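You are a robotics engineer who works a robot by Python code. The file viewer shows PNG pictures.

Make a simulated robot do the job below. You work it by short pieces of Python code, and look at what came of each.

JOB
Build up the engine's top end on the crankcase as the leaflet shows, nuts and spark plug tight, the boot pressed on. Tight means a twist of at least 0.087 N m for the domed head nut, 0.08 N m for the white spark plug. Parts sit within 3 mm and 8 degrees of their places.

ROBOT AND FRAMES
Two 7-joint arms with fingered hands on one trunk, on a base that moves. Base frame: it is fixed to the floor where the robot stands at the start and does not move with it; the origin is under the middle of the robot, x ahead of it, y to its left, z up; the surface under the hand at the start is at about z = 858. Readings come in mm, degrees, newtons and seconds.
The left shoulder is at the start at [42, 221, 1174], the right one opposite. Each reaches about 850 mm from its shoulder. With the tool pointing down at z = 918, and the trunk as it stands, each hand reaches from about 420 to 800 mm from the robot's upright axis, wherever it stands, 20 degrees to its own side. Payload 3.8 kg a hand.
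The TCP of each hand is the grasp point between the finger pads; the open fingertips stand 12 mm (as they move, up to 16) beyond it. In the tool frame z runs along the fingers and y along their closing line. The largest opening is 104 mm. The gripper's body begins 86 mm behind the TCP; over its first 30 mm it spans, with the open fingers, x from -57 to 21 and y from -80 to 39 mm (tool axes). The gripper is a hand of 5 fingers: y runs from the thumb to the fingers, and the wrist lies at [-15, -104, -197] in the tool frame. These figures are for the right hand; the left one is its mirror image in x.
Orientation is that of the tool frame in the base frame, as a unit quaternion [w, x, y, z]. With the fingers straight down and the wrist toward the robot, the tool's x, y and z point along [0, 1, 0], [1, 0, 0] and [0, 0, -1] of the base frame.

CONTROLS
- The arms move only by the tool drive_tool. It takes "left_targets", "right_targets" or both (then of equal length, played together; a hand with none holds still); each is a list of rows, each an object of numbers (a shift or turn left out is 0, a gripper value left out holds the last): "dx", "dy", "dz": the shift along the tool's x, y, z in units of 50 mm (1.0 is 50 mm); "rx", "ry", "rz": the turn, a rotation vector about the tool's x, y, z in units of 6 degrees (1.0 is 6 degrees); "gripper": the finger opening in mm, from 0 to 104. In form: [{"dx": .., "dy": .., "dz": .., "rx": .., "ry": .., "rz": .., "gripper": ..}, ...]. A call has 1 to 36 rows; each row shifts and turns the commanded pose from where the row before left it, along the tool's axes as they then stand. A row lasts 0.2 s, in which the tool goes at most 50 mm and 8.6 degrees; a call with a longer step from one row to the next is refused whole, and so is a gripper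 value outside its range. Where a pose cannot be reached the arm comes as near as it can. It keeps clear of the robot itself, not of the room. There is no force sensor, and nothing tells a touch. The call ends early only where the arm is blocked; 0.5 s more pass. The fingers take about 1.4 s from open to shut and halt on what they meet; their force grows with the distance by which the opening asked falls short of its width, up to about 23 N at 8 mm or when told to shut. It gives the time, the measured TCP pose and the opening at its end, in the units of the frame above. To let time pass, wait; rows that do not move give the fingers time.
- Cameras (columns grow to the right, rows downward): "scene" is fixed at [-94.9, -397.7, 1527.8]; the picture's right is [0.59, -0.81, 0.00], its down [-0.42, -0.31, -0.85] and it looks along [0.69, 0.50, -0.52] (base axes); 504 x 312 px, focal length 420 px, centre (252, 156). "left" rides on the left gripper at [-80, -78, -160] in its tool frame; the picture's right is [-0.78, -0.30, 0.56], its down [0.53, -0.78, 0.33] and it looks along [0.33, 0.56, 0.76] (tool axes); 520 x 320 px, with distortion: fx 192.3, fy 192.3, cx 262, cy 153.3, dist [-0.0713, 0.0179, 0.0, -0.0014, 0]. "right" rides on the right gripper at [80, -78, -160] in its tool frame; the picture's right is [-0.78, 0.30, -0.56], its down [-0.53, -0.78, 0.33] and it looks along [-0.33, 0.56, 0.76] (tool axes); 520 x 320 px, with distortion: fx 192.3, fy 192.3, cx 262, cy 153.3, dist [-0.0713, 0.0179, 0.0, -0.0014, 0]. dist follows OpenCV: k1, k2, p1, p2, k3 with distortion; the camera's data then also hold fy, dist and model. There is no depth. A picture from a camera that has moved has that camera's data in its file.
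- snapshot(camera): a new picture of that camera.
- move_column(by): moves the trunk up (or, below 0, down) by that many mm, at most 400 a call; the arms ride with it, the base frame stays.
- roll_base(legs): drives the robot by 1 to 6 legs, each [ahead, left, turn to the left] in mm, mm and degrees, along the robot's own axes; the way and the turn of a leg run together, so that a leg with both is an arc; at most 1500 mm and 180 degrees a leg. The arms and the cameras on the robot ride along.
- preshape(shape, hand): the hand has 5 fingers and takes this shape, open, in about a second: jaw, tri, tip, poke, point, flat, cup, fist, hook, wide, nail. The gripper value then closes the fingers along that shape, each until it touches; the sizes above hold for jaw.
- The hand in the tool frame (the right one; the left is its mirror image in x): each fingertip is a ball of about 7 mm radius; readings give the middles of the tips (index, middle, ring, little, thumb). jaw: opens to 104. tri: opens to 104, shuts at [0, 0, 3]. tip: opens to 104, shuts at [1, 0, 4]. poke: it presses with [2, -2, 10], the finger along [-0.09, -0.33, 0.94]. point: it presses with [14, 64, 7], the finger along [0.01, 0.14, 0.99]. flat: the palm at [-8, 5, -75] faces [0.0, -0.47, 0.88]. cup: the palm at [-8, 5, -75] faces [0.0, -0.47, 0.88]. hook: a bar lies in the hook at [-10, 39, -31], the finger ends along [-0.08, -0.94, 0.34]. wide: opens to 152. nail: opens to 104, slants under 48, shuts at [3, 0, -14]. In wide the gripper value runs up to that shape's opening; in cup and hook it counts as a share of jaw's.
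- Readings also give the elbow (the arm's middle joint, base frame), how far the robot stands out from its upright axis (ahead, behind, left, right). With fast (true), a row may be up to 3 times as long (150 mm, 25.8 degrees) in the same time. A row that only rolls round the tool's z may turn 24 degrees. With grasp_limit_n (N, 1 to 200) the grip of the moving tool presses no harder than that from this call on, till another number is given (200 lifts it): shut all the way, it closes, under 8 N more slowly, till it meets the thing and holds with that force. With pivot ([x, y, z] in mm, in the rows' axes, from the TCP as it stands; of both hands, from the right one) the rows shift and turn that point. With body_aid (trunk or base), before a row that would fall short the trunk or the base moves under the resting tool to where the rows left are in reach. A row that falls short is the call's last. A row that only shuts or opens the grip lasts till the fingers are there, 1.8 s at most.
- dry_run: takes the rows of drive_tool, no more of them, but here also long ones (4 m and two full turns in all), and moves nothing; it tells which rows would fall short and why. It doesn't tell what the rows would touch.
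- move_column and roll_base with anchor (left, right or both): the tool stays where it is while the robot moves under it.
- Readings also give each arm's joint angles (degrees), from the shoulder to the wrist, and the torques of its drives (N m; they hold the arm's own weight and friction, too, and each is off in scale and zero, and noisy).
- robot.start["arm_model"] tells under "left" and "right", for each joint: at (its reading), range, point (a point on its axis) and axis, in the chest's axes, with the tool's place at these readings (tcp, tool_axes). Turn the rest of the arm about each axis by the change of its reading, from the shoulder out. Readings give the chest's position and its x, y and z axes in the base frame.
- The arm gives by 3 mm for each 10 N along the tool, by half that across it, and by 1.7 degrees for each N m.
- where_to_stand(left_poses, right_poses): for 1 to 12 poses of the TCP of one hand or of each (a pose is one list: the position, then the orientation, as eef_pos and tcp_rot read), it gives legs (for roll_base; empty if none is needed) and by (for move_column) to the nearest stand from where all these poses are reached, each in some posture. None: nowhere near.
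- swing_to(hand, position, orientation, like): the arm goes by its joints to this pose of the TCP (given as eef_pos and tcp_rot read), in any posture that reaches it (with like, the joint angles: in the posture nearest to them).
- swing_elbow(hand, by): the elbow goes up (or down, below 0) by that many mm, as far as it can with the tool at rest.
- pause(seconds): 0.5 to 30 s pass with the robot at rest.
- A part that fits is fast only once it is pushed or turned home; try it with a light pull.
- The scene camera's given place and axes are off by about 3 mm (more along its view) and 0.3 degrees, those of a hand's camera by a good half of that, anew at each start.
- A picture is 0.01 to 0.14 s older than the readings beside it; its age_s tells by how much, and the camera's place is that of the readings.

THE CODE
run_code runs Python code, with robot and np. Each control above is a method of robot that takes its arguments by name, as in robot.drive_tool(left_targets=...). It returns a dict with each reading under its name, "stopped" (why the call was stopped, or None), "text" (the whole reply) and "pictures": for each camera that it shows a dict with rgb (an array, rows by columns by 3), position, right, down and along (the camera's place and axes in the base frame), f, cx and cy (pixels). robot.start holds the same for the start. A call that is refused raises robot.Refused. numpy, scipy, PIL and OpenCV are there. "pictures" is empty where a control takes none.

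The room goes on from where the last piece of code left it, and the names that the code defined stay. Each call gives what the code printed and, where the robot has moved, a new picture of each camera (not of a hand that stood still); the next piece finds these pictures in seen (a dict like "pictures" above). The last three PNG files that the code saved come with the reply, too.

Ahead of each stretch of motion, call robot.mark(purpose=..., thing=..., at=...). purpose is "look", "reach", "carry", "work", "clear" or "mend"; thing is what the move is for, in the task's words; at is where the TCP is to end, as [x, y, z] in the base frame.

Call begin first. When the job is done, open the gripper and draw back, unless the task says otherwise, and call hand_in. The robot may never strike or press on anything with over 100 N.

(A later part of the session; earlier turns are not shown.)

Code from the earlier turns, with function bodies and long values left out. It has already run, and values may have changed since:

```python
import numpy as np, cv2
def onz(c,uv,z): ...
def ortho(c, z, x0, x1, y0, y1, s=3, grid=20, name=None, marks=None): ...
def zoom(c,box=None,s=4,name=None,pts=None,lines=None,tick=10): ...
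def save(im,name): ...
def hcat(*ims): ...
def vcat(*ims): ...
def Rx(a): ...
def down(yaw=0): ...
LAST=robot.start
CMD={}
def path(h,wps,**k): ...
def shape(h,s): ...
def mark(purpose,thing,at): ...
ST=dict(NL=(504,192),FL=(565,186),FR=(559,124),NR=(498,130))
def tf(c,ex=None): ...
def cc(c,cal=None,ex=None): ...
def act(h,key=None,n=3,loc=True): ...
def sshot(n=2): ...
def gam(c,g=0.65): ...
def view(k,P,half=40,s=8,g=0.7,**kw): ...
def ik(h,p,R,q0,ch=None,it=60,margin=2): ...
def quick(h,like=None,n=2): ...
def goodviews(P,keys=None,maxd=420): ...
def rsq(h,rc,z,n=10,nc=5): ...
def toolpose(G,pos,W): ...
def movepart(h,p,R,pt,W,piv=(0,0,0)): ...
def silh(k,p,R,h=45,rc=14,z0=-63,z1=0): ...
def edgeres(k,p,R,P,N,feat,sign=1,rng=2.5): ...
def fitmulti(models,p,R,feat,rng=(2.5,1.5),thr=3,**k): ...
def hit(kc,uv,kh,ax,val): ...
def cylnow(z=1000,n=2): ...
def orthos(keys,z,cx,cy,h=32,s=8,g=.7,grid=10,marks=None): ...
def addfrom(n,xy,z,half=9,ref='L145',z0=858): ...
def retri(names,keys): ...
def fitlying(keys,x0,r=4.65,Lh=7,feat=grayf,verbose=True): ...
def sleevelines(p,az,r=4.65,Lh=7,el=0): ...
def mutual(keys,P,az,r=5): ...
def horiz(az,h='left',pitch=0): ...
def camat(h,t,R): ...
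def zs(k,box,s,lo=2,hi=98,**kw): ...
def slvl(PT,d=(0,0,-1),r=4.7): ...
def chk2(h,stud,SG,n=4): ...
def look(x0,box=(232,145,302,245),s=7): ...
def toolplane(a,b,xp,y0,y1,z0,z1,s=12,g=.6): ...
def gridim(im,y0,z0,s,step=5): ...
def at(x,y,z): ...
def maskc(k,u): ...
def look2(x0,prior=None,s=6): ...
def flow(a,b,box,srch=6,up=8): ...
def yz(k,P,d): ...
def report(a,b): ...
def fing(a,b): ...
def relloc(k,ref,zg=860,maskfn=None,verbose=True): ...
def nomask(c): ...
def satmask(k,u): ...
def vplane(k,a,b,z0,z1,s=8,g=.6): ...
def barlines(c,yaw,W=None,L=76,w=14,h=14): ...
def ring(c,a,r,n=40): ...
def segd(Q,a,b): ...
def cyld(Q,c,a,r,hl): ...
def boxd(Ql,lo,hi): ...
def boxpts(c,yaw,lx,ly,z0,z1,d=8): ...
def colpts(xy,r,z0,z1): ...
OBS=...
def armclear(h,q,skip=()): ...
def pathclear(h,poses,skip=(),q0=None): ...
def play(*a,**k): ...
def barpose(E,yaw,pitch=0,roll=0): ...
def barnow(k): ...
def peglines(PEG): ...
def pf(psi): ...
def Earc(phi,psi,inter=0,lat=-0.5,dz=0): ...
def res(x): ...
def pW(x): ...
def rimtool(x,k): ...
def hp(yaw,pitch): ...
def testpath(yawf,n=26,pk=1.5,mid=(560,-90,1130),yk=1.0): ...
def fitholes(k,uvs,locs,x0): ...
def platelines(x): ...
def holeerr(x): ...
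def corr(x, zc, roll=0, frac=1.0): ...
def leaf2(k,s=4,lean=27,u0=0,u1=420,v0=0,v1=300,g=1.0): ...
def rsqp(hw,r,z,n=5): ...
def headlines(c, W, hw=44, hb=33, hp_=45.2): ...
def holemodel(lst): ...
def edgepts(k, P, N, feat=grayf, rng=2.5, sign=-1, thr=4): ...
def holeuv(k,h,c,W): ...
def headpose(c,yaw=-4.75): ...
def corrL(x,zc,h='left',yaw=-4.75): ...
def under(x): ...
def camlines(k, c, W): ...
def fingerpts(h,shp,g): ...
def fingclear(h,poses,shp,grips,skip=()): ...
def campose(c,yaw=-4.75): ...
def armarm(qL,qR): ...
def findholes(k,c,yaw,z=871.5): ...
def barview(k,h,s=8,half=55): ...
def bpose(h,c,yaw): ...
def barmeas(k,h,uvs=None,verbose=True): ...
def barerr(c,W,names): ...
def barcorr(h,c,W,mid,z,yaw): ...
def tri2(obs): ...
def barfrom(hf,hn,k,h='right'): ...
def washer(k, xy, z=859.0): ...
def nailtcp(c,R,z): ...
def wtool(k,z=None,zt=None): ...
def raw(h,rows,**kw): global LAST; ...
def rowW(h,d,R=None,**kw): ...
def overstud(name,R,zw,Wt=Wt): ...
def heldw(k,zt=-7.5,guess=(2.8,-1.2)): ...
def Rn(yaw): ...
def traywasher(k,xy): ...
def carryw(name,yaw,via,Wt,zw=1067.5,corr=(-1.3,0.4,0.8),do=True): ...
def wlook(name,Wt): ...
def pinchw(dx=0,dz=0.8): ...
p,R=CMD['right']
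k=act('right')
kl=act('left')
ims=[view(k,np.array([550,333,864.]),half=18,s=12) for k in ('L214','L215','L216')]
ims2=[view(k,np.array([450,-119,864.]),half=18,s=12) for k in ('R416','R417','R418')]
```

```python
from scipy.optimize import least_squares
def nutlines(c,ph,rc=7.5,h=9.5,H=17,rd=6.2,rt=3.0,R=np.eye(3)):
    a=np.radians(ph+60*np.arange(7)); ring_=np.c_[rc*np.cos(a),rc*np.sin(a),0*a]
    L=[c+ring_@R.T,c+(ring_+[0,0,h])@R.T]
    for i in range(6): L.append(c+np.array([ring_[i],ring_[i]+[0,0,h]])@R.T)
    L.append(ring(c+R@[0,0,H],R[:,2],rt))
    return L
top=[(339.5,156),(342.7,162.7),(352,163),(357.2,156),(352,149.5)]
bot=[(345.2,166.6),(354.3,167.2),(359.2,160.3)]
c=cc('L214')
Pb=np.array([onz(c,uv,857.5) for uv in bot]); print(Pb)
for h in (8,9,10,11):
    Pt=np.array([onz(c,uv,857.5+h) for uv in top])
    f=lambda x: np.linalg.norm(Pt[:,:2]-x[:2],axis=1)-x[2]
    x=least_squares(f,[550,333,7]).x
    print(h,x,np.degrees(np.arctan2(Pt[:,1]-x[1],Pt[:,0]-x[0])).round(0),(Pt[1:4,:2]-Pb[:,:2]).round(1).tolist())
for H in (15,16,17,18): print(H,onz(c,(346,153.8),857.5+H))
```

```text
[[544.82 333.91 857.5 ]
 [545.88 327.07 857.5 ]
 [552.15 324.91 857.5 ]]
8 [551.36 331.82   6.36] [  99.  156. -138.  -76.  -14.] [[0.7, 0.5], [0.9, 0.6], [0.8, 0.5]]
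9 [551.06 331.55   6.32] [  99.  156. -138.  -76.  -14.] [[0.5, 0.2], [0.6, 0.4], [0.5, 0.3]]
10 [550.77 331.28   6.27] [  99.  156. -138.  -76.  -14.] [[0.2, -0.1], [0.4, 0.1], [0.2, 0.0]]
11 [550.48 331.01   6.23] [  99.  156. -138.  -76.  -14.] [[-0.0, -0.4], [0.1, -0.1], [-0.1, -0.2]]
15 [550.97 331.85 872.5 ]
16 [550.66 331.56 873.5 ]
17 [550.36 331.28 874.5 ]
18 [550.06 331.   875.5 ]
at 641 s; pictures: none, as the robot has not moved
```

```python
def Rt(yaw): return down(yaw)@Rx(-3)
print({k:(np.array(v[0] if isinstance(v,tuple) else v).shape) for k,v in OBS.items()})
pl=np.array(OBS['plug'][0] if isinstance(OBS['plug'],tuple) else OBS['plug']); print(pl.min(0),pl.max(0))
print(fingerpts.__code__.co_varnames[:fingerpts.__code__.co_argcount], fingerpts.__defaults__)
qR=np.array(LAST['right_joint angles']); qL=np.array(LAST['left_joint angles'])
N3=np.array([450,-119,868.5])
for h,q0,yaws in (('right',qR,range(40,-260,-20)),('left',qL,range(20,-90,-15))):
    q=q0.copy()
    for yaw in yaws:
        R=Rt(yaw); p=N3-R@[0,1.5,0]
        q,e=ik(h,p,R,q)
        fc=fingclear(h,[(p,R)],'tri',[24])
        print(h,yaw,q.round(0),round(e,2),fc,armclear(h,q)[:2])
```

```text
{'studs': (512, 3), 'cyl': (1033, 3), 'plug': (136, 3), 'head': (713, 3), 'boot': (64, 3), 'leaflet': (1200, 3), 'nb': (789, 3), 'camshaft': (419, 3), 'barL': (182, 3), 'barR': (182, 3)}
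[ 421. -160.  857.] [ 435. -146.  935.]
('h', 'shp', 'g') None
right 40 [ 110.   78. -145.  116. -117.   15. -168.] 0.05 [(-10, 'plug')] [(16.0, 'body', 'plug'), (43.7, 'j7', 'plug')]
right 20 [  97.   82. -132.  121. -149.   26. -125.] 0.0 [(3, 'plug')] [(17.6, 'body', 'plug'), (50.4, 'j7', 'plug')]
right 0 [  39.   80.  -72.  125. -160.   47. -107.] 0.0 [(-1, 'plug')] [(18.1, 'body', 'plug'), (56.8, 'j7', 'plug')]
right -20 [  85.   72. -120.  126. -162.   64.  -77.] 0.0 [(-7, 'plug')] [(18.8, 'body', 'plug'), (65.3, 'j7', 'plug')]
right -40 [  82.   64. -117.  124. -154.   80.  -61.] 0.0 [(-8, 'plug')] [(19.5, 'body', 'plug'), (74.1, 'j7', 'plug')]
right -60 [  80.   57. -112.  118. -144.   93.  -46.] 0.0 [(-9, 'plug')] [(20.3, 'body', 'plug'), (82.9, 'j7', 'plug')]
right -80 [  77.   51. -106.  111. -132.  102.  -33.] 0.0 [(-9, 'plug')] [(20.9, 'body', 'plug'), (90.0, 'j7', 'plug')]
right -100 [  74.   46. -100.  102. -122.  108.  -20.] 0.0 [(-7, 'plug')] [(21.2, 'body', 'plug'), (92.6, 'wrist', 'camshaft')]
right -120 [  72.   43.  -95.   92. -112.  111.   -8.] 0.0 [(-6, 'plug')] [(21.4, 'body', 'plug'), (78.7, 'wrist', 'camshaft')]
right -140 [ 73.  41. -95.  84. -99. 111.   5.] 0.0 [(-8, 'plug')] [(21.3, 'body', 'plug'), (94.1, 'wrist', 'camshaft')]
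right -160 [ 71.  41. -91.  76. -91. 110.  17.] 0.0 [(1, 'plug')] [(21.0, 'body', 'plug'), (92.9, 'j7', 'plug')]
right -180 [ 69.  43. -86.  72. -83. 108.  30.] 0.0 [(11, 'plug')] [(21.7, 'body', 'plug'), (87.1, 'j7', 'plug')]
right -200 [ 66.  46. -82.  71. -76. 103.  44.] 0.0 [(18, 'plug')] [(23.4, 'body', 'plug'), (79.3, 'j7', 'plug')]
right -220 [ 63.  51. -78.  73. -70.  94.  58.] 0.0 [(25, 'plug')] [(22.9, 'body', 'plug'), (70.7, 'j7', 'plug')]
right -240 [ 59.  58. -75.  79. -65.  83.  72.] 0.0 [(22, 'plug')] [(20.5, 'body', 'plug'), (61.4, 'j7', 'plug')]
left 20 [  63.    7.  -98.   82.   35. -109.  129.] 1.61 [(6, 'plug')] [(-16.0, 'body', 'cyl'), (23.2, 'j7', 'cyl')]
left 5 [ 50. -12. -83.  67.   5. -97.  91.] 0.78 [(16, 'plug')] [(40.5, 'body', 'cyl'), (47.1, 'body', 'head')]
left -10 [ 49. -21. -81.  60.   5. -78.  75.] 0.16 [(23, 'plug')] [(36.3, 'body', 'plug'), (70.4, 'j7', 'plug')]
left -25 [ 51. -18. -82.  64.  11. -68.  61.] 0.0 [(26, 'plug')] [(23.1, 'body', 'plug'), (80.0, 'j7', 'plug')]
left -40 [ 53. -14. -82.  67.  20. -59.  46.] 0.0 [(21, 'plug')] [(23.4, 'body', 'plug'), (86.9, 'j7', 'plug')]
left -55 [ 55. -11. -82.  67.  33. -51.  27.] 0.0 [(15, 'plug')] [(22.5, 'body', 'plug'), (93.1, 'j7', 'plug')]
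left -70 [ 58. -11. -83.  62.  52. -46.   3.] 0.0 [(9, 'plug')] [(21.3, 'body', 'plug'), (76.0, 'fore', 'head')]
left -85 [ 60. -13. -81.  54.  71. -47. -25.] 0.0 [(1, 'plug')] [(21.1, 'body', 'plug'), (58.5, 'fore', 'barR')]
at 641 s; pictures: none, as the robot has not moved
```

```python
def chain(h,P,yaws,q0):
    q=q0.copy(); out=[]
    for yaw in yaws:
        R=Rt(yaw); p=P-R@[0,1.5,0]
        q,e=ik(h,p,R,q); out.append((yaw,q.copy(),e))
    return out
for h,name,q0,y1,y2 in (('left','FL',qL,range(0,181,20),range(0,-260,-20)),('right','FR',qR,range(20,101,20),range(20,-320,-20))):
    P=np.array([*ST[name],1066.])
    o=chain(h,P,y1,q0)[::-1]+chain(h,P,y2,q0)[1:]
    for yaw,q,e in o:
        print(h,name,yaw,q.round(0),round(e,1),armclear(h,q)[0])
```

```text
left FL 180 [  99.  -13. -145.   13.  158. -113.  170.] 0.6 (74.9, 'body', 'studs')
left FL 160 [ 103.  -15. -145.   21.  151. -113.  170.] 0.3 (80.5, 'body', 'studs')
left FL 140 [ 108.  -18. -145.   30.  145. -113.  170.] 0.1 (85.7, 'body', 'studs')
left FL 120 [ 108.  -21. -145.   30.  134. -113.  155.] 0.0 (87.6, 'body', 'studs')
left FL 100 [ 107.  -11. -120.   48.  104. -112.  149.] 0.0 (87.2, 'body', 'studs')
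left FL 80 [ 107.   -2. -111.   65.   87. -109.  141.] 0.0 (86.8, 'body', 'studs')
left FL 60 [ 102.    7. -101.   80.   71. -108.  128.] 0.0 (86.8, 'body', 'studs')
left FL 40 [  94.   16.  -91.   92.   54. -106.  111.] 0.0 (87.1, 'body', 'studs')
left FL 20 [  72.   20.  -68.  101.   31. -106.   82.] 0.0 (87.1, 'body', 'studs')
left FL 0 [ 71.  27. -66. 106.  37. -93.  66.] 0.0 (87.1, 'body', 'studs')
left FL -20 [ 70.  33. -64. 107.  46. -79.  46.] 0.0 (87.2, 'body', 'studs')
left FL -40 [ 70.  36. -63. 104.  61. -69.  21.] 0.0 (88.7, 'body', 'studs')
left FL -60 [ 70.  36. -61.  96.  78. -66.  -7.] 0.0 (90.4, 'body', 'studs')
left FL -80 [ 72.  32. -60.  86.  92. -73. -34.] 0.0 (90.4, 'body', 'studs')
left FL -100 [ 74.  25. -60.  72. 101. -84. -57.] 0.0 (90.4, 'body', 'studs')
left FL -120 [ 79.  16. -61.  56. 105. -97. -79.] 0.0 (90.4, 'body', 'studs')
left FL -140 [  84.    4.  -64.   36.  104. -110. -102.] 0.0 (90.4, 'body', 'studs')
left FL -160 [ 100.   -8. -133.   19.  162. -112. -134.] 0.1 (90.3, 'body', 'studs')
left FL -180 [ 104.  -12. -144.   23.  162. -113. -153.] 0.1 (86.2, 'body', 'studs')
left FL -200 [ 106.  -15. -145.   27.  155. -113. -170.] 0.1 (84.8, 'body', 'studs')
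left FL -220 [ 105.   -6. -116.   43.  120. -113. -170.] 0.2 (80.7, 'body', 'studs')
left FL -240 [ 103.   -0. -106.   61.  103. -113. -170.] 0.3 (76.0, 'body', 'studs')
right FR 100 [ 127.   17. -145.   80. -162.  -52. -103.] 0.4 (106.3, 'body', 'studs')
right FR 80 [ 137.   25. -145.  112.  -87.    2. -170.] 0.4 (74.2, 'body', 'studs')
right FR 60 [ 108.   47. -107.  104.  -92.   42. -170.] 0.3 (96.7, 'body', 'studs')
right FR 40 [ 113.   40. -114.  106.  -98.   40. -148.] 0.0 (90.4, 'body', 'studs')
right FR 20 [ 114.   37. -114.  109. -114.   52. -115.] 0.0 (87.5, 'body', 'studs')
right FR 0 [ 114.   30. -113.  109. -117.   66.  -92.] 0.0 (87.1, 'body', 'studs')
right FR -20 [ 114.   23. -112.  104. -114.   80.  -75.] 0.0 (87.2, 'body', 'studs')
right FR -40 [ 112.   15. -111.   95. -108.   92.  -61.] 0.0 (87.0, 'body', 'studs')
right FR -60 [ 109.    8. -110.   84. -101.  102.  -49.] 0.0 (87.0, 'body', 'studs')
right FR -80 [ 106.    2. -109.   70.  -95.  110.  -38.] 0.0 (86.6, 'body', 'studs')
right FR -100 [ 108.   -7. -118.   54.  -78.  112.  -29.] 0.0 (87.1, 'body', 'studs')
right FR -120 [ 110.  -19. -145.   34.  -45.  113.  -25.] 0.0 (87.4, 'body', 'studs')
right FR -140 [ 109.  -16. -145.   33.  -35.  113.   -8.] 0.1 (86.8, 'body', 'studs')
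right FR -160 [ 107.  -13. -145.   30.  -25.  113.    9.] 0.1 (86.0, 'body', 'studs')
right FR -180 [ 105.  -11. -145.   25.  -16.  113.   27.] 0.1 (88.5, 'body', 'studs')
right FR -200 [ 101.   -9. -145.   18.   -7.  113.   43.] 0.0 (90.1, 'body', 'studs')
right FR -220 [ 110.    1. -143.   41.   -1.   94.   59.] 0.0 (90.4, 'body', 'studs')
right FR -240 [ 118.    9. -145.   59.    3.   76.   72.] 0.0 (90.4, 'body', 'studs')
right FR -260 [ 124.   16. -145.   74.    3.   57.   87.] 0.0 (90.4, 'body', 'studs')
right FR -280 [ 130.   21. -145.   87.   -2.   38.  105.] 0.0 (90.4, 'body', 'studs')
right FR -300 [ 134.   24. -145.   98.  -20.   21.  138.] 0.0 (90.4, 'body', 'studs')
at 641 s; pictures: none, as the robot has not moved
```

```python
for up in (110,):
  for h,name,q0,y1,y2 in (('left','FL',qL,range(0,181,30),range(0,-260,-30)),('left','NL',qL,range(0,181,30),range(0,-260,-30)),('right','FR',qR,range(20,101,30),range(20,-320,-30)),('right','NR',qR,range(20,101,30),range(20,-320,-30))):
    P=np.array([*ST[name],1060.-up])
    o=chain(h,P,y1,q0)[::-1]+chain(h,P,y2,q0)[1:]
    for yaw,q,e in o:
        print(up,h,name,yaw,q.round(0),round(e,1))
  for h,P,yaws,q0 in (('right',[645,-185,868.],(20,0,-30),qR),('right',[450,-119,868.],range(0,-260,-40),qR),('left',[597,315,868.],(60,30,0,-30,-60,-90,-120),qL),('left',[550,331,868.],(0,),qL)):
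    for yaw,q,e in chain(h,np.array(P)-[0,0,up],yaws,q0): print(h,P,yaw,q.round(0),round(e,1))
```

```text
110 left FL 180 [  75.  -21. -145.    4.  157. -113.  170.] 0.6
110 left FL 150 [  87.  -19. -134.   13.  130. -112.  170.] 0.2
110 left FL 120 [  85.  -20. -115.   18.   94. -112.  156.] 0.0
110 left FL 90 [  84.   -5. -100.   51.   68. -112.  146.] 0.0
110 left FL 60 [  80.    7.  -94.   76.   49. -108.  127.] 0.0
110 left FL 30 [  59.   16.  -71.   93.   18. -103.   91.] 0.0
110 left FL 0 [ 60.  28. -72. 102.  25. -81.  69.] 0.0
110 left FL -30 [ 62.  36. -73. 102.  43. -59.  37.] 0.0
110 left FL -60 [ 67.  37. -75.  92.  76. -50. -10.] 0.0
110 left FL -90 [ 68.  30. -72.  75. 100. -64. -55.] 0.0
110 left FL -120 [ 73.  15. -72.  50. 108. -86. -90.] 0.0
110 left FL -150 [  79.   -5.  -75.   18.  102. -105. -125.] 0.0
110 left FL -180 [  82.  -10.  -88.   17.  102. -112. -151.] 0.1
110 left FL -210 [  85.  -11. -101.   26.  100. -113. -170.] 0.1
110 left FL -240 [  89.   -2. -105.   56.   90. -110. -170.] 0.3
110 left NL 180 [  81.  -16. -145.    4.  154. -113.  170.] 0.6
110 left NL 150 [  85.  -21. -145.   11.  140. -113.  170.] 0.2
110 left NL 120 [ 107.  -17. -145.   56.  136.  -96.  170.] 0.0
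110 left NL 90 [  92.    1. -109.   74.   83. -109.  162.] 0.0
110 left NL 60 [  85.   11. -101.   92.   58. -110.  140.] 0.0
110 left NL 30 [  55.   20.  -72.  107.   16. -110.   96.] 0.0
110 left NL 0 [ 56.  33. -74. 116.  22. -88.  74.] 0.0
110 left NL -30 [ 59.  43. -74. 116.  38. -63.  45.] 0.0
110 left NL -60 [ 66.  46. -78. 108.  69. -49.   1.] 0.0
110 left NL -90 [ 68.  40. -76.  93.  99. -58. -47.] 0.0
110 left NL -120 [ 70.  28. -76.  76. 110. -79. -79.] 0.0
110 left NL -150 [  75.   15.  -79.   57.  110.  -99. -107.] 0.0
110 left NL -180 [  84.    3.  -97.   43.  116. -109. -137.] 0.0
110 left NL -210 [  91.   -6. -115.   43.  118. -111. -164.] 0.0
110 left NL -240 [  88.    1. -104.   65.   94. -113. -170.] 0.1
110 right FR 80 [ 115.   21. -145.   85. -162.  -27. -101.] 0.2
110 right FR 50 [ 114.   28. -137.   98.  -90.   14. -158.] 0.0
110 right FR 20 [ 103.   32. -121.  105. -132.   44. -102.] 0.0
110 right FR -10 [  99.   24. -116.  103. -132.   70.  -76.] 0.0
110 right FR -40 [  95.   14. -111.   91. -123.   90.  -57.] 0.0
110 right FR -70 [  90.    4. -106.   73. -114.  104.  -41.] 0.0
110 right FR -100 [  90.   -7. -112.   48.  -94.  109.  -27.] 0.0
110 right FR -130 [  88.  -18. -128.   20.  -68.  112.  -16.] 0.0
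110 right FR -160 [  88.  -17. -143.   14.  -36.  111.    6.] 0.1
110 right FR -190 [  90.  -11. -144.   17.  -18.  105.   31.] 0.1
110 right FR -220 [  95.   -0. -139.   32.  -10.   90.   55.] 0.0
110 right FR -250 [ 106.   13. -140.   62.   -4.   59.   76.] 0.0
110 right FR -280 [ 114.   21. -143.   83.   -4.   30.   98.] 0.0
110 right FR -310 [ 119.   22. -145.   97.  -52.    7.  170.] 0.0
110 right NR 80 [ 121.   27. -145.  111.  -97.    3. -170.] 0.2
110 right NR 50 [ 115.   34. -136.  113. -122.   19. -128.] 0.0
110 right NR 20 [ 105.   35. -123.  118. -140.   51.  -92.] 0.0
110 right NR -10 [ 100.   26. -117.  115. -135.   77.  -68.] 0.0
110 right NR -40 [  94.   16. -111.  104. -124.   96.  -48.] 0.0
110 right NR -70 [  89.    8. -105.   88. -113.  110.  -31.] 0.0
110 right NR -100 [  90.    1. -108.   70.  -94.  112.  -12.] 0.0
110 right NR -130 [  90.   -3. -110.   53.  -76.  113.    6.] 0.0
110 right NR -160 [  89.   -2. -109.   44.  -62.  110.   26.] 0.0
110 right NR -190 [  88.    7. -105.   50.  -53.  100.   51.] 0.0
110 right NR -220 [  88.   21. -103.   65.  -48.   82.   76.] 0.0
110 right NR -250 [  90.   33. -105.   83.  -50.   58.  102.] 0.0
110 right NR -280 [  99.   40. -117.  100.  -62.   32.  140.] 0.0
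110 right NR -310 [ 122.   27. -145.  107.  -52.    5.  169.] 0.1
right [645, -185, 868.0] 20 [  79.   36. -139.   47. -162.  -14.  -85.] 0.0
right [645, -185, 868.0] 0 [  84.   35. -143.   58. -154.    6.  -75.] 0.0
right [645, -185, 868.0] -30 [  83.   31. -139.   60. -134.   32.  -70.] 0.0
right [450, -119, 868.0] 0 [ -19.   49.  -11.  106. -147.   36. -155.] 0.3
right [450, -119, 868.0] -40 [  88.   42. -143.  107. -156.   67.  -36.] 0.0
right [450, -119, 868.0] -80 [  80.   36. -128.   94. -128.   82.  -22.] 0.0
right [450, -119, 868.0] -120 [  73.   31. -116.   75. -105.   91.   -7.] 0.0
right [450, -119, 868.0] -160 [  68.   29. -106.   56.  -87.   95.    9.] 0.0
right [450, -119, 868.0] -200 [ 63.  34. -96.  48. -72.  91.  31.] 0.0
right [450, -119, 868.0] -240 [ 57.  47. -88.  59. -60.  75.  58.] 0.0
left [597, 315, 868.0] 60 [ 48.  12. -68.  57.   9. -86. 110.] 0.0
left [597, 315, 868.0] 30 [ 46.  26. -74.  74.   9. -69.  92.] 0.0
left [597, 315, 868.0] 0 [ 49.  36. -79.  79.  17. -46.  69.] 0.0
left [597, 315, 868.0] -30 [ 62.  39. -97.  74.  52. -20.  28.] 0.0
left [597, 315, 868.0] -60 [ 57.  34. -83.  57. 111. -35. -62.] 0.0
left [597, 315, 868.0] -90 [  61.   12.  -76.   15.  119.  -67. -107.] 0.0
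left [597, 315, 868.0] -120 [  63.    9.  -71.   13.  104.  -79. -126.] 0.2
left [550, 331, 868.0] 0 [ 42.  43. -75.  91.  12. -49.  71.] 0.0
at 641 s; pictures: none, as the robot has not moved
```

```python
a=ortho(gam('L214',0.9),863.5,510,630,280,380,s=7,grid=10)
b=ortho(gam('L423',0.9),863.5,510,630,280,380,s=7,grid=10)
save(hcat(a,b),'a.png')
fp=fingerpts('left','tri',24); print(type(fp), np.array(fp[0] if isinstance(fp,tuple) else fp).shape)
print(np.array(fp[0] if isinstance(fp,tuple) else fp).round(0)[::3])
```

```text
<class 'numpy.ndarray'> (75, 4)
[[ -8.  19.   4.   7.]
 [ -8.  29. -10.   8.]
 [ -8.  35. -20.   8.]
 [ -8.  40. -38.   9.]
 [ -6.  34. -62.  10.]
 [  9.  19.   4.   7.]
 [  9.  29. -10.   8.]
 [  9.  35. -20.   8.]
 [ 10.  40. -38.   9.]
 [ 11.  34. -62.  10.]
 [ 27.  -7. -58.   7.]
 [ 27.   2. -42.   8.]
 [ 27.  10. -36.   9.]
 [ 27.  25. -36.  10.]
 [ 27.  26. -60.  10.]
 [ 42.  -7. -58.   7.]
 [ 42.   2. -42.   8.]
 [ 42.  10. -36.   9.]
 [ 42.  25. -36.  10.]
 [ 42.  26. -60.  10.]
 [ -0. -20.   3.   8.]
 [ -0. -28. -12.   9.]
 [ -0. -32. -23.  10.]
 [ -0. -38. -42.  13.]
 [  2. -36. -66.  14.]]
at 641 s; pictures: a.png
```

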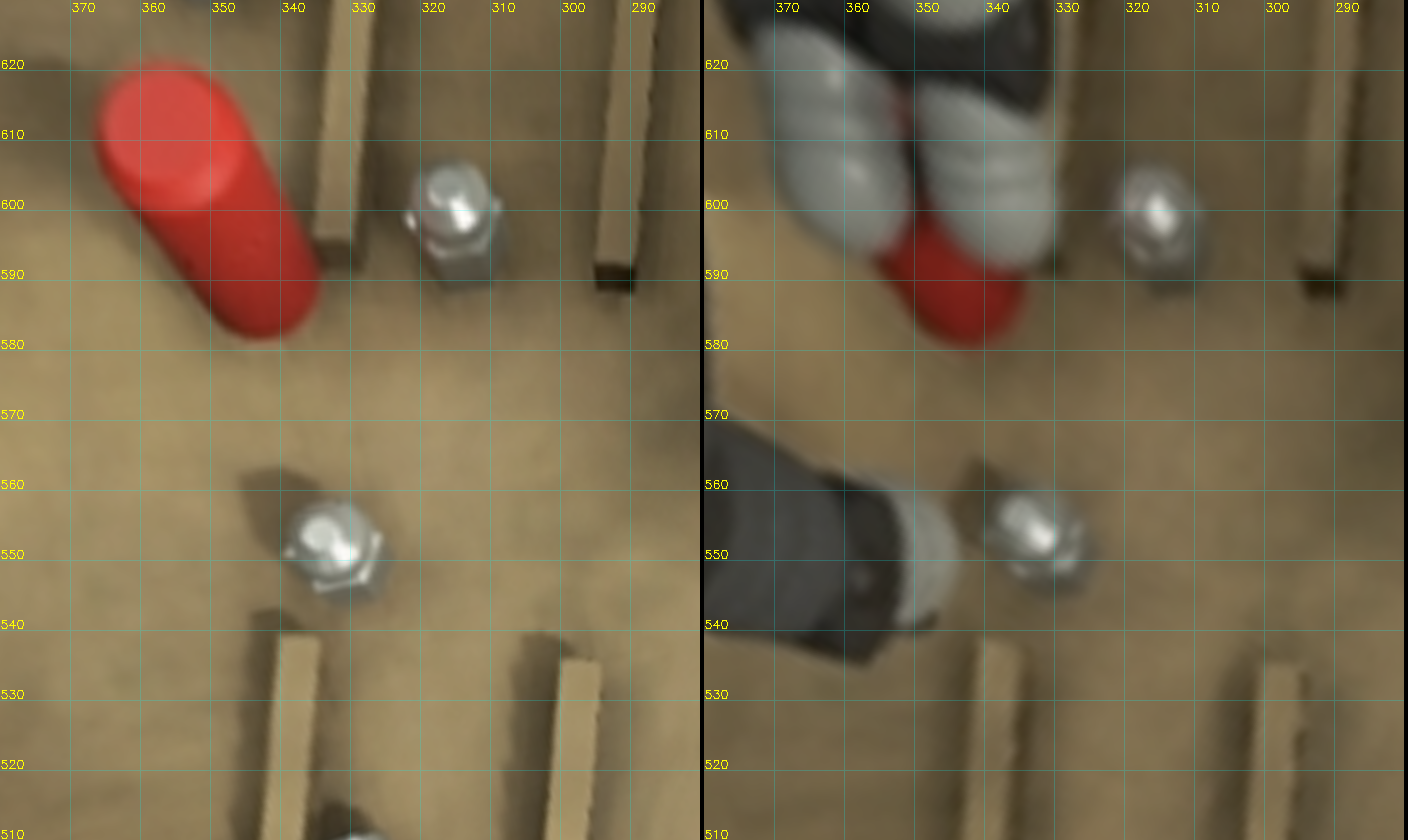

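```python
def railpts(a,b,w=6,top=863.5):
    a=np.array(a,float);b=np.array(b,float);n=int(np.linalg.norm(b-a)/2)+1; d=(b-a)/np.linalg.norm(b-a); e=np.array([-d[1],d[0]])
    return np.array([[*(a+(b-a)*t+e*s_),z] for t in np.linspace(0,1,n) for s_ in (-w/2,0,w/2) for z in (top,top-3)])
OBS['rails']=np.vstack([railpts((539,337.3),(445,345)),railpts((535.5,297),(445,304.5)),railpts((595,331.5),(684,324.3)),railpts((592,292),(682,284.5))])
def cylpts(c,r,z0,z1):
    return np.array([[c[0]+r*np.cos(a),c[1]+r*np.sin(a),z] for a in np.linspace(0,2*np.pi,12,endpoint=False) for z in np.linspace(z0,z1,max(2,int((z1-z0)/3)+1))]+[[c[0],c[1],z1]])
print(OBS['boot'].min(0),OBS['boot'].max(0))
OBS['boot']=cylpts((590.5,344.5),8.5,857.5,889)
OBS['nutB']=cylpts((597,314.3),6.8,857.5,874)
NA=np.array([550.8,331.3,869.])
for yaw,q,e in chain('left',NA,range(-20,130,10),qL):
    R=Rt(yaw); p=NA-R@[0,1.5,0]
    print(yaw,q.round(0),round(e,1),fingclear('left',[(p,R)],'tri',[20]),armclear('left',q)[0])
NB=np.array([597,314.3,869.])
for yaw,q,e in chain('left',NB,range(-30,130,10),qL):
    R=Rt(yaw); p=NB-R@[0,1.5,0]
    print('B',yaw,q.round(0),round(e,1),fingclear('left',[(p,R)],'tri',[18],skip=('nutB',)),armclear('left',q)[0])
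```

```text
[583. 338. 857.] [597. 352. 890.]
-20 [ 52.  56. -74. 105.  38. -45.  42.] 0.0 [(-6, 'rails')] (67.3, 'body', 'boot')
-10 [ 49.  54. -72. 107.  29. -53.  55.] 0.0 [(-6, 'rails')] (53.1, 'camera', 'head')
0 [ 48.  51. -70. 107.  23. -61.  65.] 0.0 [(-6, 'boot')] (31.2, 'camera', 'head')
10 [ 47.  48. -69. 107.  19. -70.  74.] 0.0 [(-5, 'boot')] (10.0, 'camera', 'head')
20 [ 47.  44. -69. 105.  16. -79.  82.] 0.0 [(-3, 'boot')] (-5.6, 'camera', 'head')
30 [ 46.  40. -68. 103.  15. -87.  89.] 0.0 [(-6, 'boot')] (-11.4, 'camera', 'head')
40 [ 46.  35. -67. 100.  13. -94.  96.] 0.0 [(-5, 'boot')] (-13.4, 'camera', 'camshaft')
50 [  47.   31.  -65.   96.   13. -101.  102.] 0.0 [(-2, 'boot')] (-12.9, 'camera', 'head')
60 [  47.   27.  -64.   91.   12. -106.  108.] 0.0 [(3, 'boot')] (-9.7, 'camera', 'head')
70 [  47.   23.  -62.   86.   12. -111.  114.] 0.0 [(5, 'rails')] (-7.0, 'wrist', 'barL')
80 [  57.   22.  -74.   80.   28. -113.  129.] 0.0 [(3, 'rails')] (-12.9, 'wrist', 'barL')
90 [  66.   21.  -84.   73.   43. -112.  141.] 0.0 [(1, 'rails')] (-14.1, 'wrist', 'barL')
100 [  70.   18.  -89.   66.   53. -111.  149.] 0.0 [(-2, 'rails')] (-12.7, 'wrist', 'barL')
110 [  73.   14.  -92.   59.   61. -111.  156.] 0.0 [(-4, 'rails')] (-11.3, 'wrist', 'barL')
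120 [  74.   11.  -94.   51.   68. -111.  162.] 0.0 [(-5, 'rails')] (3.6, 'wrist', 'head')
B -30 [ 58.  48. -76.  91.  54. -40.  19.] 0.0 [(-1, 'rails')] (62.7, 'camera', 'head')
B -20 [ 56.  47. -74.  94.  42. -45.  37.] 0.0 [(1, 'rails')] (41.0, 'camera', 'head')
B -10 [ 54.  46. -72.  95.  33. -52.  50.] 0.0 [(0, 'rails')] (20.9, 'camera', 'head')
B 0 [ 53.  43. -71.  96.  26. -60.  62.] 0.0 [(-2, 'rails')] (4.9, 'camera', 'head')
B 10 [ 52.  40. -70.  95.  21. -68.  71.] 0.0 [(-4, 'rails')] (-7.9, 'camera', 'head')
B 20 [ 51.  36. -69.  94.  18. -76.  79.] 0.0 [(-5, 'rails')] (-16.3, 'camera', 'camshaft')
B 30 [ 51.  32. -69.  91.  16. -83.  86.] 0.0 [(-4, 'rails')] (-19.3, 'camera', 'head')
B 40 [ 51.  28. -68.  87.  15. -90.  93.] 0.0 [(-5, 'rails')] (-14.5, 'camera', 'head')
B 50 [ 52.  24. -66.  83.  14. -96.  99.] 0.0 [(-5, 'rails')] (-2.2, 'wrist', 'barL')
B 60 [  52.   19.  -65.   77.   13. -102.  105.] 0.0 [(-5, 'rails')] (-11.7, 'wrist', 'camshaft')
B 70 [  53.   15.  -63.   70.   13. -106.  111.] 0.0 [(-7, 'boot')] (-16.8, 'wrist', 'barL')
B 80 [  54.   10.  -61.   63.   13. -109.  117.] 0.0 [(-6, 'rails')] (-20.8, 'wrist', 'barL')
B 90 [  56.    6.  -58.   54.   13. -112.  123.] 0.0 [(-6, 'rails')] (-18.0, 'wrist', 'barL')
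B 100 [  63.    3.  -67.   44.   27. -111.  134.] 0.0 [(-7, 'boot')] (-6.8, 'wrist', 'barL')
B 110 [  66.   -3.  -64.   29.   28. -110.  138.] 0.0 [(-6, 'boot')] (9.9, 'j7', 'head')
B 120 [  70.  -10.  -59.   13.   27. -106.  141.] 0.0 [(-6, 'boot')] (21.0, 'j7', 'head')
at 641 s; pictures: none, as the robot has not moved
```

```python
for yaw,q,e in chain('left',NA,range(-30,-130,-8),qL):
    R=Rt(yaw); p=NA-R@[0,1.5,0]
    print(yaw,q.round(0),round(e,1),fingclear('left',[(p,R)],'tri',[22]),fingclear('left',[(p,R)],'tri',[22],skip=('rails',)),armclear('left',q)[0])
print(CMD['left'][0], LAST['left_fingertips'])
```

```text
-30 [ 54.  57. -76. 102.  50. -39.  25.] 0.0 [(-6, 'rails')] [(6, 'boot')] (67.0, 'body', 'boot')
-38 [ 57.  57. -78. 100.  62. -36.   9.] 0.0 [(-4, 'rails')] [(7, 'boot')] (66.8, 'body', 'boot')
-46 [ 59.  57. -80.  96.  75. -35.  -8.] 0.0 [(-2, 'rails')] [(7, 'boot')] (66.6, 'body', 'boot')
-54 [ 60.  55. -80.  93.  88. -37. -26.] 0.0 [(0, 'rails')] [(7, 'boot')] (66.2, 'body', 'boot')
-62 [ 60.  54. -78.  89.  97. -41. -41.] 0.0 [(1, 'rails')] [(7, 'boot')] (66.0, 'body', 'boot')
-70 [ 60.  51. -77.  84. 104. -47. -54.] 0.0 [(3, 'rails')] [(7, 'boot')] (65.7, 'body', 'boot')
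-78 [ 60.  49. -75.  79. 108. -53. -64.] 0.0 [(5, 'rails')] [(7, 'boot')] (65.4, 'body', 'boot')
-86 [ 61.  46. -75.  74. 110. -60. -74.] 0.0 [(7, 'rails')] [(8, 'boot')] (65.1, 'body', 'boot')
-94 [ 62.  42. -74.  69. 112. -66. -82.] 0.0 [(8, 'rails')] [(10, 'boot')] (64.8, 'body', 'boot')
-102 [ 64.  39. -75.  63. 113. -73. -90.] 0.0 [(8, 'rails')] [(13, 'boot')] (64.5, 'body', 'boot')
-110 [ 65.  35. -75.  57. 113. -79. -97.] 0.0 [(9, 'rails')] [(15, 'boot')] (64.2, 'body', 'boot')
-118 [  67.   31.  -76.   51.  112.  -85. -105.] 0.0 [(7, 'rails')] [(11, 'boot')] (64.0, 'body', 'boot')
-126 [  68.   26.  -77.   44.  111.  -90. -113.] 0.0 [(5, 'rails')] [(6, 'boot')] (63.8, 'body', 'boot')
[550. 333. 915.] [[-7.4, 20.2, 3.5], [8.8, 19.6, 3.4], [25.0, -6.6, -55.9], [37.2, -7.6, -61.8], [0.0, -20.7, 2.4]]
at 641 s; pictures: none, as the robot has not moved
```

```python
def pad(poses,n): return poses+[poses[-1]]*(n-len(poses))
RL=Rt(-78); pL=NA-RL@[0,1.5,0]+[-2,2,14]
p,R=CMD['left']
posesL=path('left',[(np.array([549,334,906.]),Rt(-62)),(pL,RL)],v=20,w=7,blend=10)
print(len(posesL),pathclear('left',posesL)[0],fingclear('left',posesL,'tri',[24]*len(posesL)))
p,R=CMD['right']; RR=Rt(0); N4=np.array([645,-185,869.])
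posesR=path('right',[(p+[5,-50,20],None),(np.array([590,-40,1070.]),None),(N4+[0,0,65],RR)],v=42,blend=50)
print(len(posesR),pathclear('right',posesR)[0])
n=max(len(posesL),len(posesR))
mark('reach','domed head nut',pL.round(0).tolist())
r=play({'left':pad(posesL,n),'right':pad(posesR,n)},{'left':[24]*n,'right':[20]*n})
shape('right','tri')
kl=act('left'); kr=quick('right')
L=nutlines(np.array([550.8,331.3,857.5]),42,6.9,10.5,17)
save(hcat(view(kl,NA,half=30,s=10,lines=L),view(kr,N4,half=30,s=12)),'a.png')
```

```text
12 (60.6, 'camera', 'barL', 0, 0.0) [(18, 'boot'), (17, 'boot'), (17, 'boot'), (17, 'boot'), (17, 'boot'), (18, 'boot'), (18, 'boot'), (20, 'boot'), (21, 'boot'), (22, 'boot'), (16, 'rails'), (13, 'rails')]
13 (78.2, 'body', 'nb', 12, 0.0)
left pos [552.2 333.5 881.9] err [ 3.71 -1.27 -1.02] rot err [-0.39 -0.65 -0.27] grip 23.5 tri q [ 57.  49. -70.  80. 105. -55. -63.]
right pos [ 645.2 -186.6  932.2] err [ 0.2 -1.6 -1.8] rot err [-0.17  0.41  0.24] grip 19.6 nail q [  99.   57. -123.   83. -112.   30. -136.]
t 643.7 stopped None
right pos [ 645.  -186.5  932.4] err [ 0.  -1.5 -1.6] rot err [-0.25  0.49  0.24] grip 90.8 tri q [  99.   57. -123.   83. -112.   30. -136.]
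   tips [[8.1, 55.6, 3.7], [-8.5, 52.1, 3.5], [-25.4, -6.0, -56.4], [-35.5, -8.1, -62.4], [2.7, -57.8, 1.8]]
t 644.6 stopped None
L424 n 91 ex [ 0.57 -0.94  0.12 -0.01 -0.1  -0.08] sd [0.14 0.14 0.17] med 0.18
   L424 tool [552.77 332.46 882.12] - cmd [ 4.29 -2.3  -0.8 ] rot [-0.1  -0.73 -0.06]
at 648 s; pictures: scene, right, left, a.png
```

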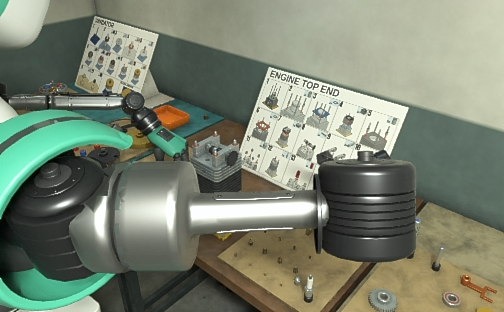

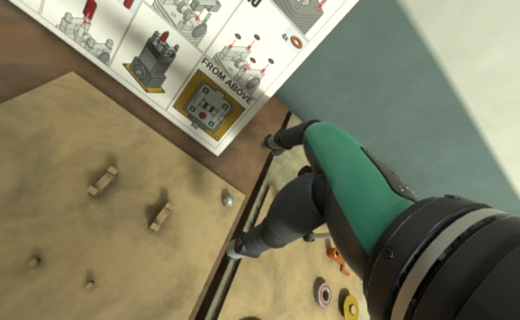

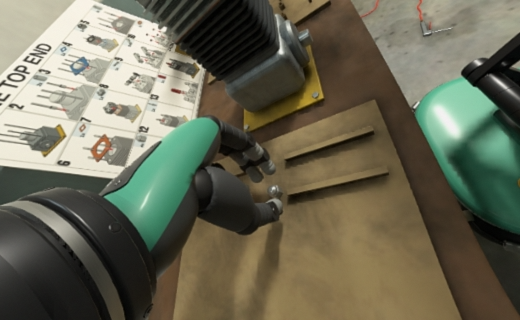

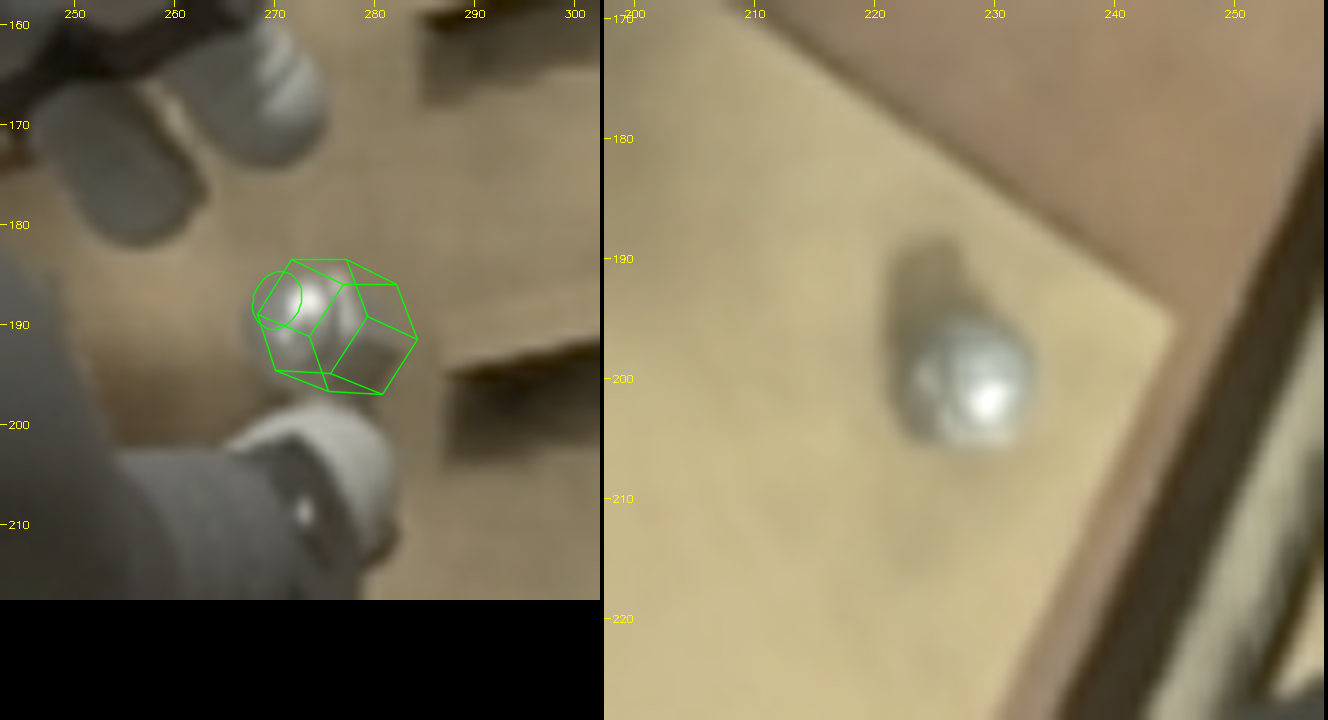

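```python
p,R=CMD['left']
p1=p+[-1.0,0.6,0]; p1[2]=870.0
mark('reach','domed head nut',p1.round(0).tolist())
r=play({'left':[(np.array([p1[0],p1[1],877.]),R),(p1+[0,0,2],R),(p1,R)]},{'left':[24]*3})
kl=act('left'); print(LAST['left_joint torques'])
L=nutlines(np.array([551.8,331.5,857.5]),42,6.9,10.5,17)
save(hcat(view(kl,NA,half=25,s=12,lines=L),view(kl,NA,half=25,s=12)),'a.png')
```

```text
left pos [550.3 333.5 870.8] err [ 2.81 -1.87  0.8 ] rot err [-0.17 -0.51  0.07] grip 23.5 tri q [ 56.  48. -70.  80. 104. -55. -64.]
t 649.6 stopped None
L426 n 89 ex [ 1.36 -0.42  1.07 -0.04 -0.08  0.01] sd [0.15 0.14 0.17] med 0.19
   L426 tool [551.66 333.08 871.87] - cmd [ 4.17 -2.29  1.87] rot [ 0.02 -0.79 -0.03]
[11.39, 3.64, 5.74, 3.15, 0.32, 0.26, 0.17]
at 651 s; pictures: scene, left, a.png
```

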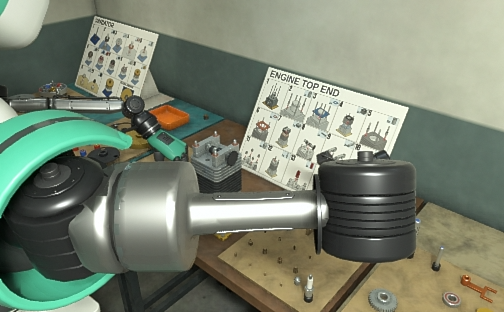

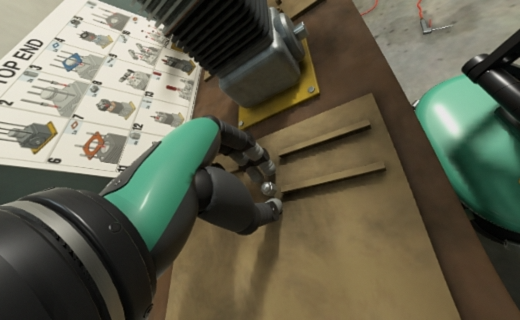

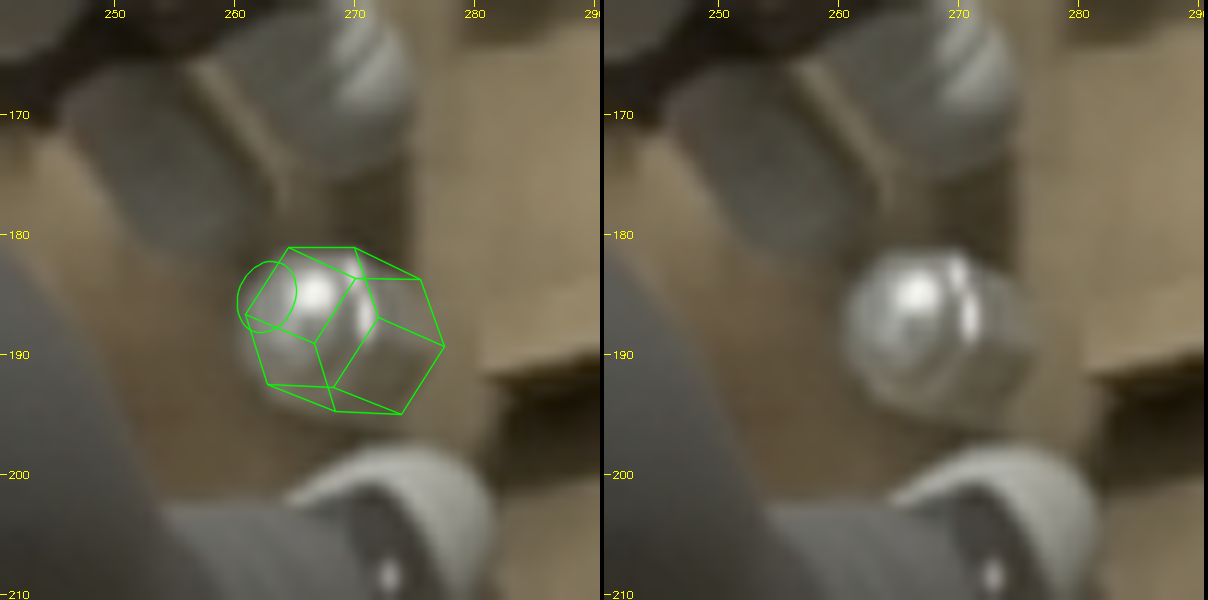

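```python
p,R=CMD['left']
mark('reach','domed head nut',(p-[0,0,2]).round(0).tolist())
r=raw('left',[rowW('left',[0,0,-2.0]),dict(gripper=0),dict(),dict(),dict()],grasp_limit_n=5)
print(r['left_gripper_width'],r['left_fingertips'],r['left_joint torques'])
kl=act('left')
L=nutlines(np.array([552.1,332.0,857.5]),42,6.9,10.5,17)
save(hcat(view(kl,NA,half=25,s=12,lines=L),view(kl,NA,half=25,s=12)),'a.png')
```

```text
0.8 [[-7.4, 5.3, 3.4], [8.4, 8.0, 4.5], [24.4, -7.2, -61.8], [35.7, -7.8, -67.4], [-0.3, -13.3, 4.2]] [9.44, 2.59, 4.8, 2.87, 0.25, 0.41, 0.09]
L427 n 91 ex [ 0.55  0.07  0.2  -0.04 -0.04 -0.15] sd [0.14 0.14 0.16] med 0.19
   L427 tool [552.35 333.37 871.9 ] - cmd [ 4.86 -1.99  3.9 ] rot [ 0.07 -0.84 -0.01]
at 655 s; pictures: scene, left, a.png
```

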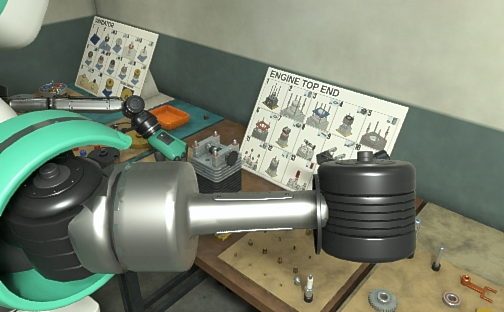

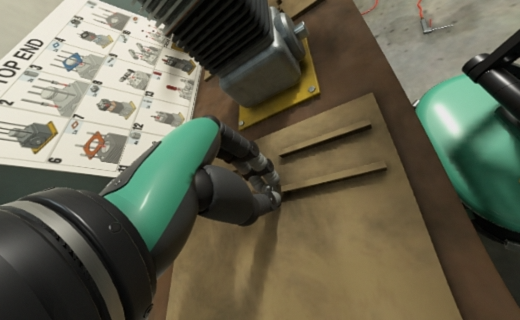

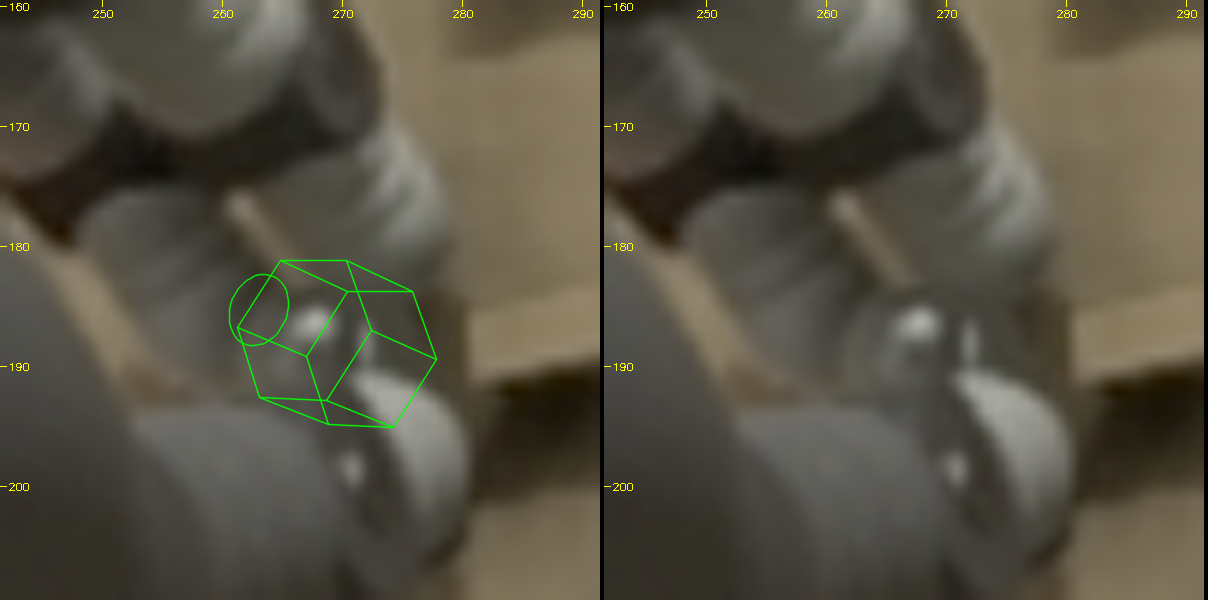

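```python
print(LAST['left_eef_pos'],CMD['left'][0])
C=np.array(cc('L214')['position']) if isinstance(cc('L214'),dict) else cc('L214'); print(C)
Pt=np.array([612,355.5,863.5]); Pb=np.array([589.3,342.3,863.5])
for z in (857.5,):
    t=(z-C[2])/(Pb[2]-C[2]); print('base',C+t*(Pb-C),7.9*t)
for z in (886,889,892,895,898):
    t=(z-C[2])/(Pt[2]-C[2]); print('top',C+t*(Pt-C),10.6*t)
k=sshot(); print(k)
save(zoom(gam(k,0.8),(140,120,210,175),s=12),'a.png')
```

```text
[551.8, 333.3, 871.7] [547.49 335.37 868.  ]
[ 507.74  291.45 1014.81]
base [592.53 344.32 857.5 ] 8.213262414247279
top [596.5  345.98 886.  ] 9.02377456122414
top [594.43 344.71 889.  ] 8.81361116938736
top [592.36 343.44 892.  ] 8.603447777550578
top [590.29 342.17 895.  ] 8.393284385713796
top [588.23 340.9  898.  ] 8.183120993877015
S428
at 657 s; pictures: a.png
```

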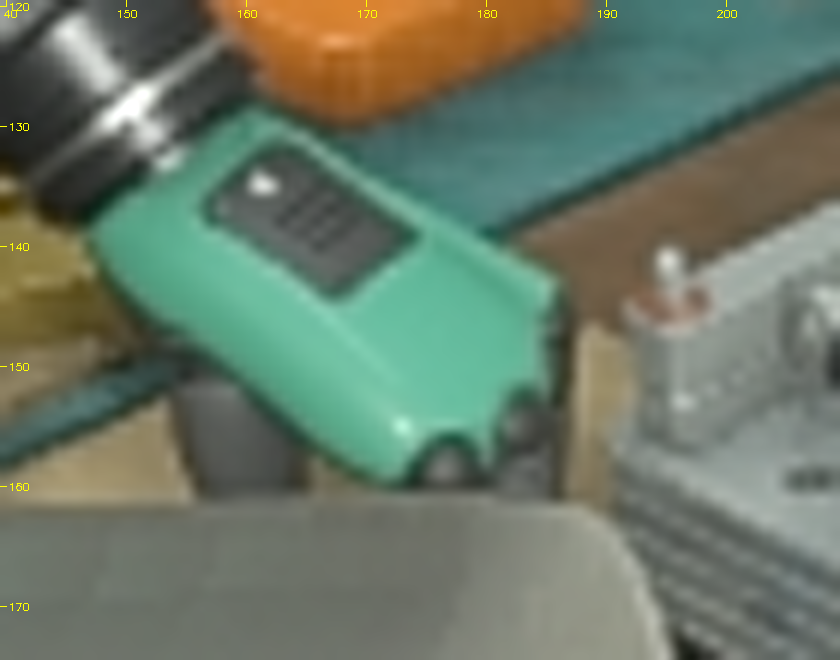

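```python
OBS['boot']=cylpts((592.4,344),8.5,857.5,892)
p,R=CMD['left']
mark('carry','domed head nut',(p+[0,0,28]).round(0).tolist())
r=play({'left':[(p+[0,0,dz],R) for dz in (5,12,20,28)]},{'left':[0]*4})
print(r['left_gripper_width'],r['left_fingertips'],r['left_joint torques'])
kl=act('left'); pk,Rk=tf(kl)[:2]
Nt=np.array([1.0,-1.0,14.4])
L=nutlines(pk+Rk@Nt,42,6.9,10.5,17)
save(hcat(view(kl,pk,half=25,s=12,lines=L),view(kl,pk,half=25,s=12)),'a.png')
```

```text
left pos [551.4 333.7 896. ] err [ 3.91 -1.67  0.  ] rot err [-0.29 -0.53 -0.16] grip 0.0 tri q [ 58.  50. -69.  82. 104. -56. -61.]
t 658.9 stopped None
0.0 [[-8.7, 7.0, 3.7], [8.4, 8.0, 4.5], [25.3, -5.2, -63.7], [37.6, -6.1, -68.2], [-0.3, -13.3, 4.2]] [13.39, 3.69, 7.48, 2.67, 0.64, 0.33, 0.05]
L429 n 90 ex [ 0.07 -0.03  0.07 -0.11 -0.05  0.09] sd [0.14 0.14 0.18] med 0.16
   L429 tool [551.47 333.67 896.07] - cmd [ 3.98 -1.69  0.07] rot [-0.07 -0.77 -0.05]
at 660 s; pictures: scene, left, a.png
```

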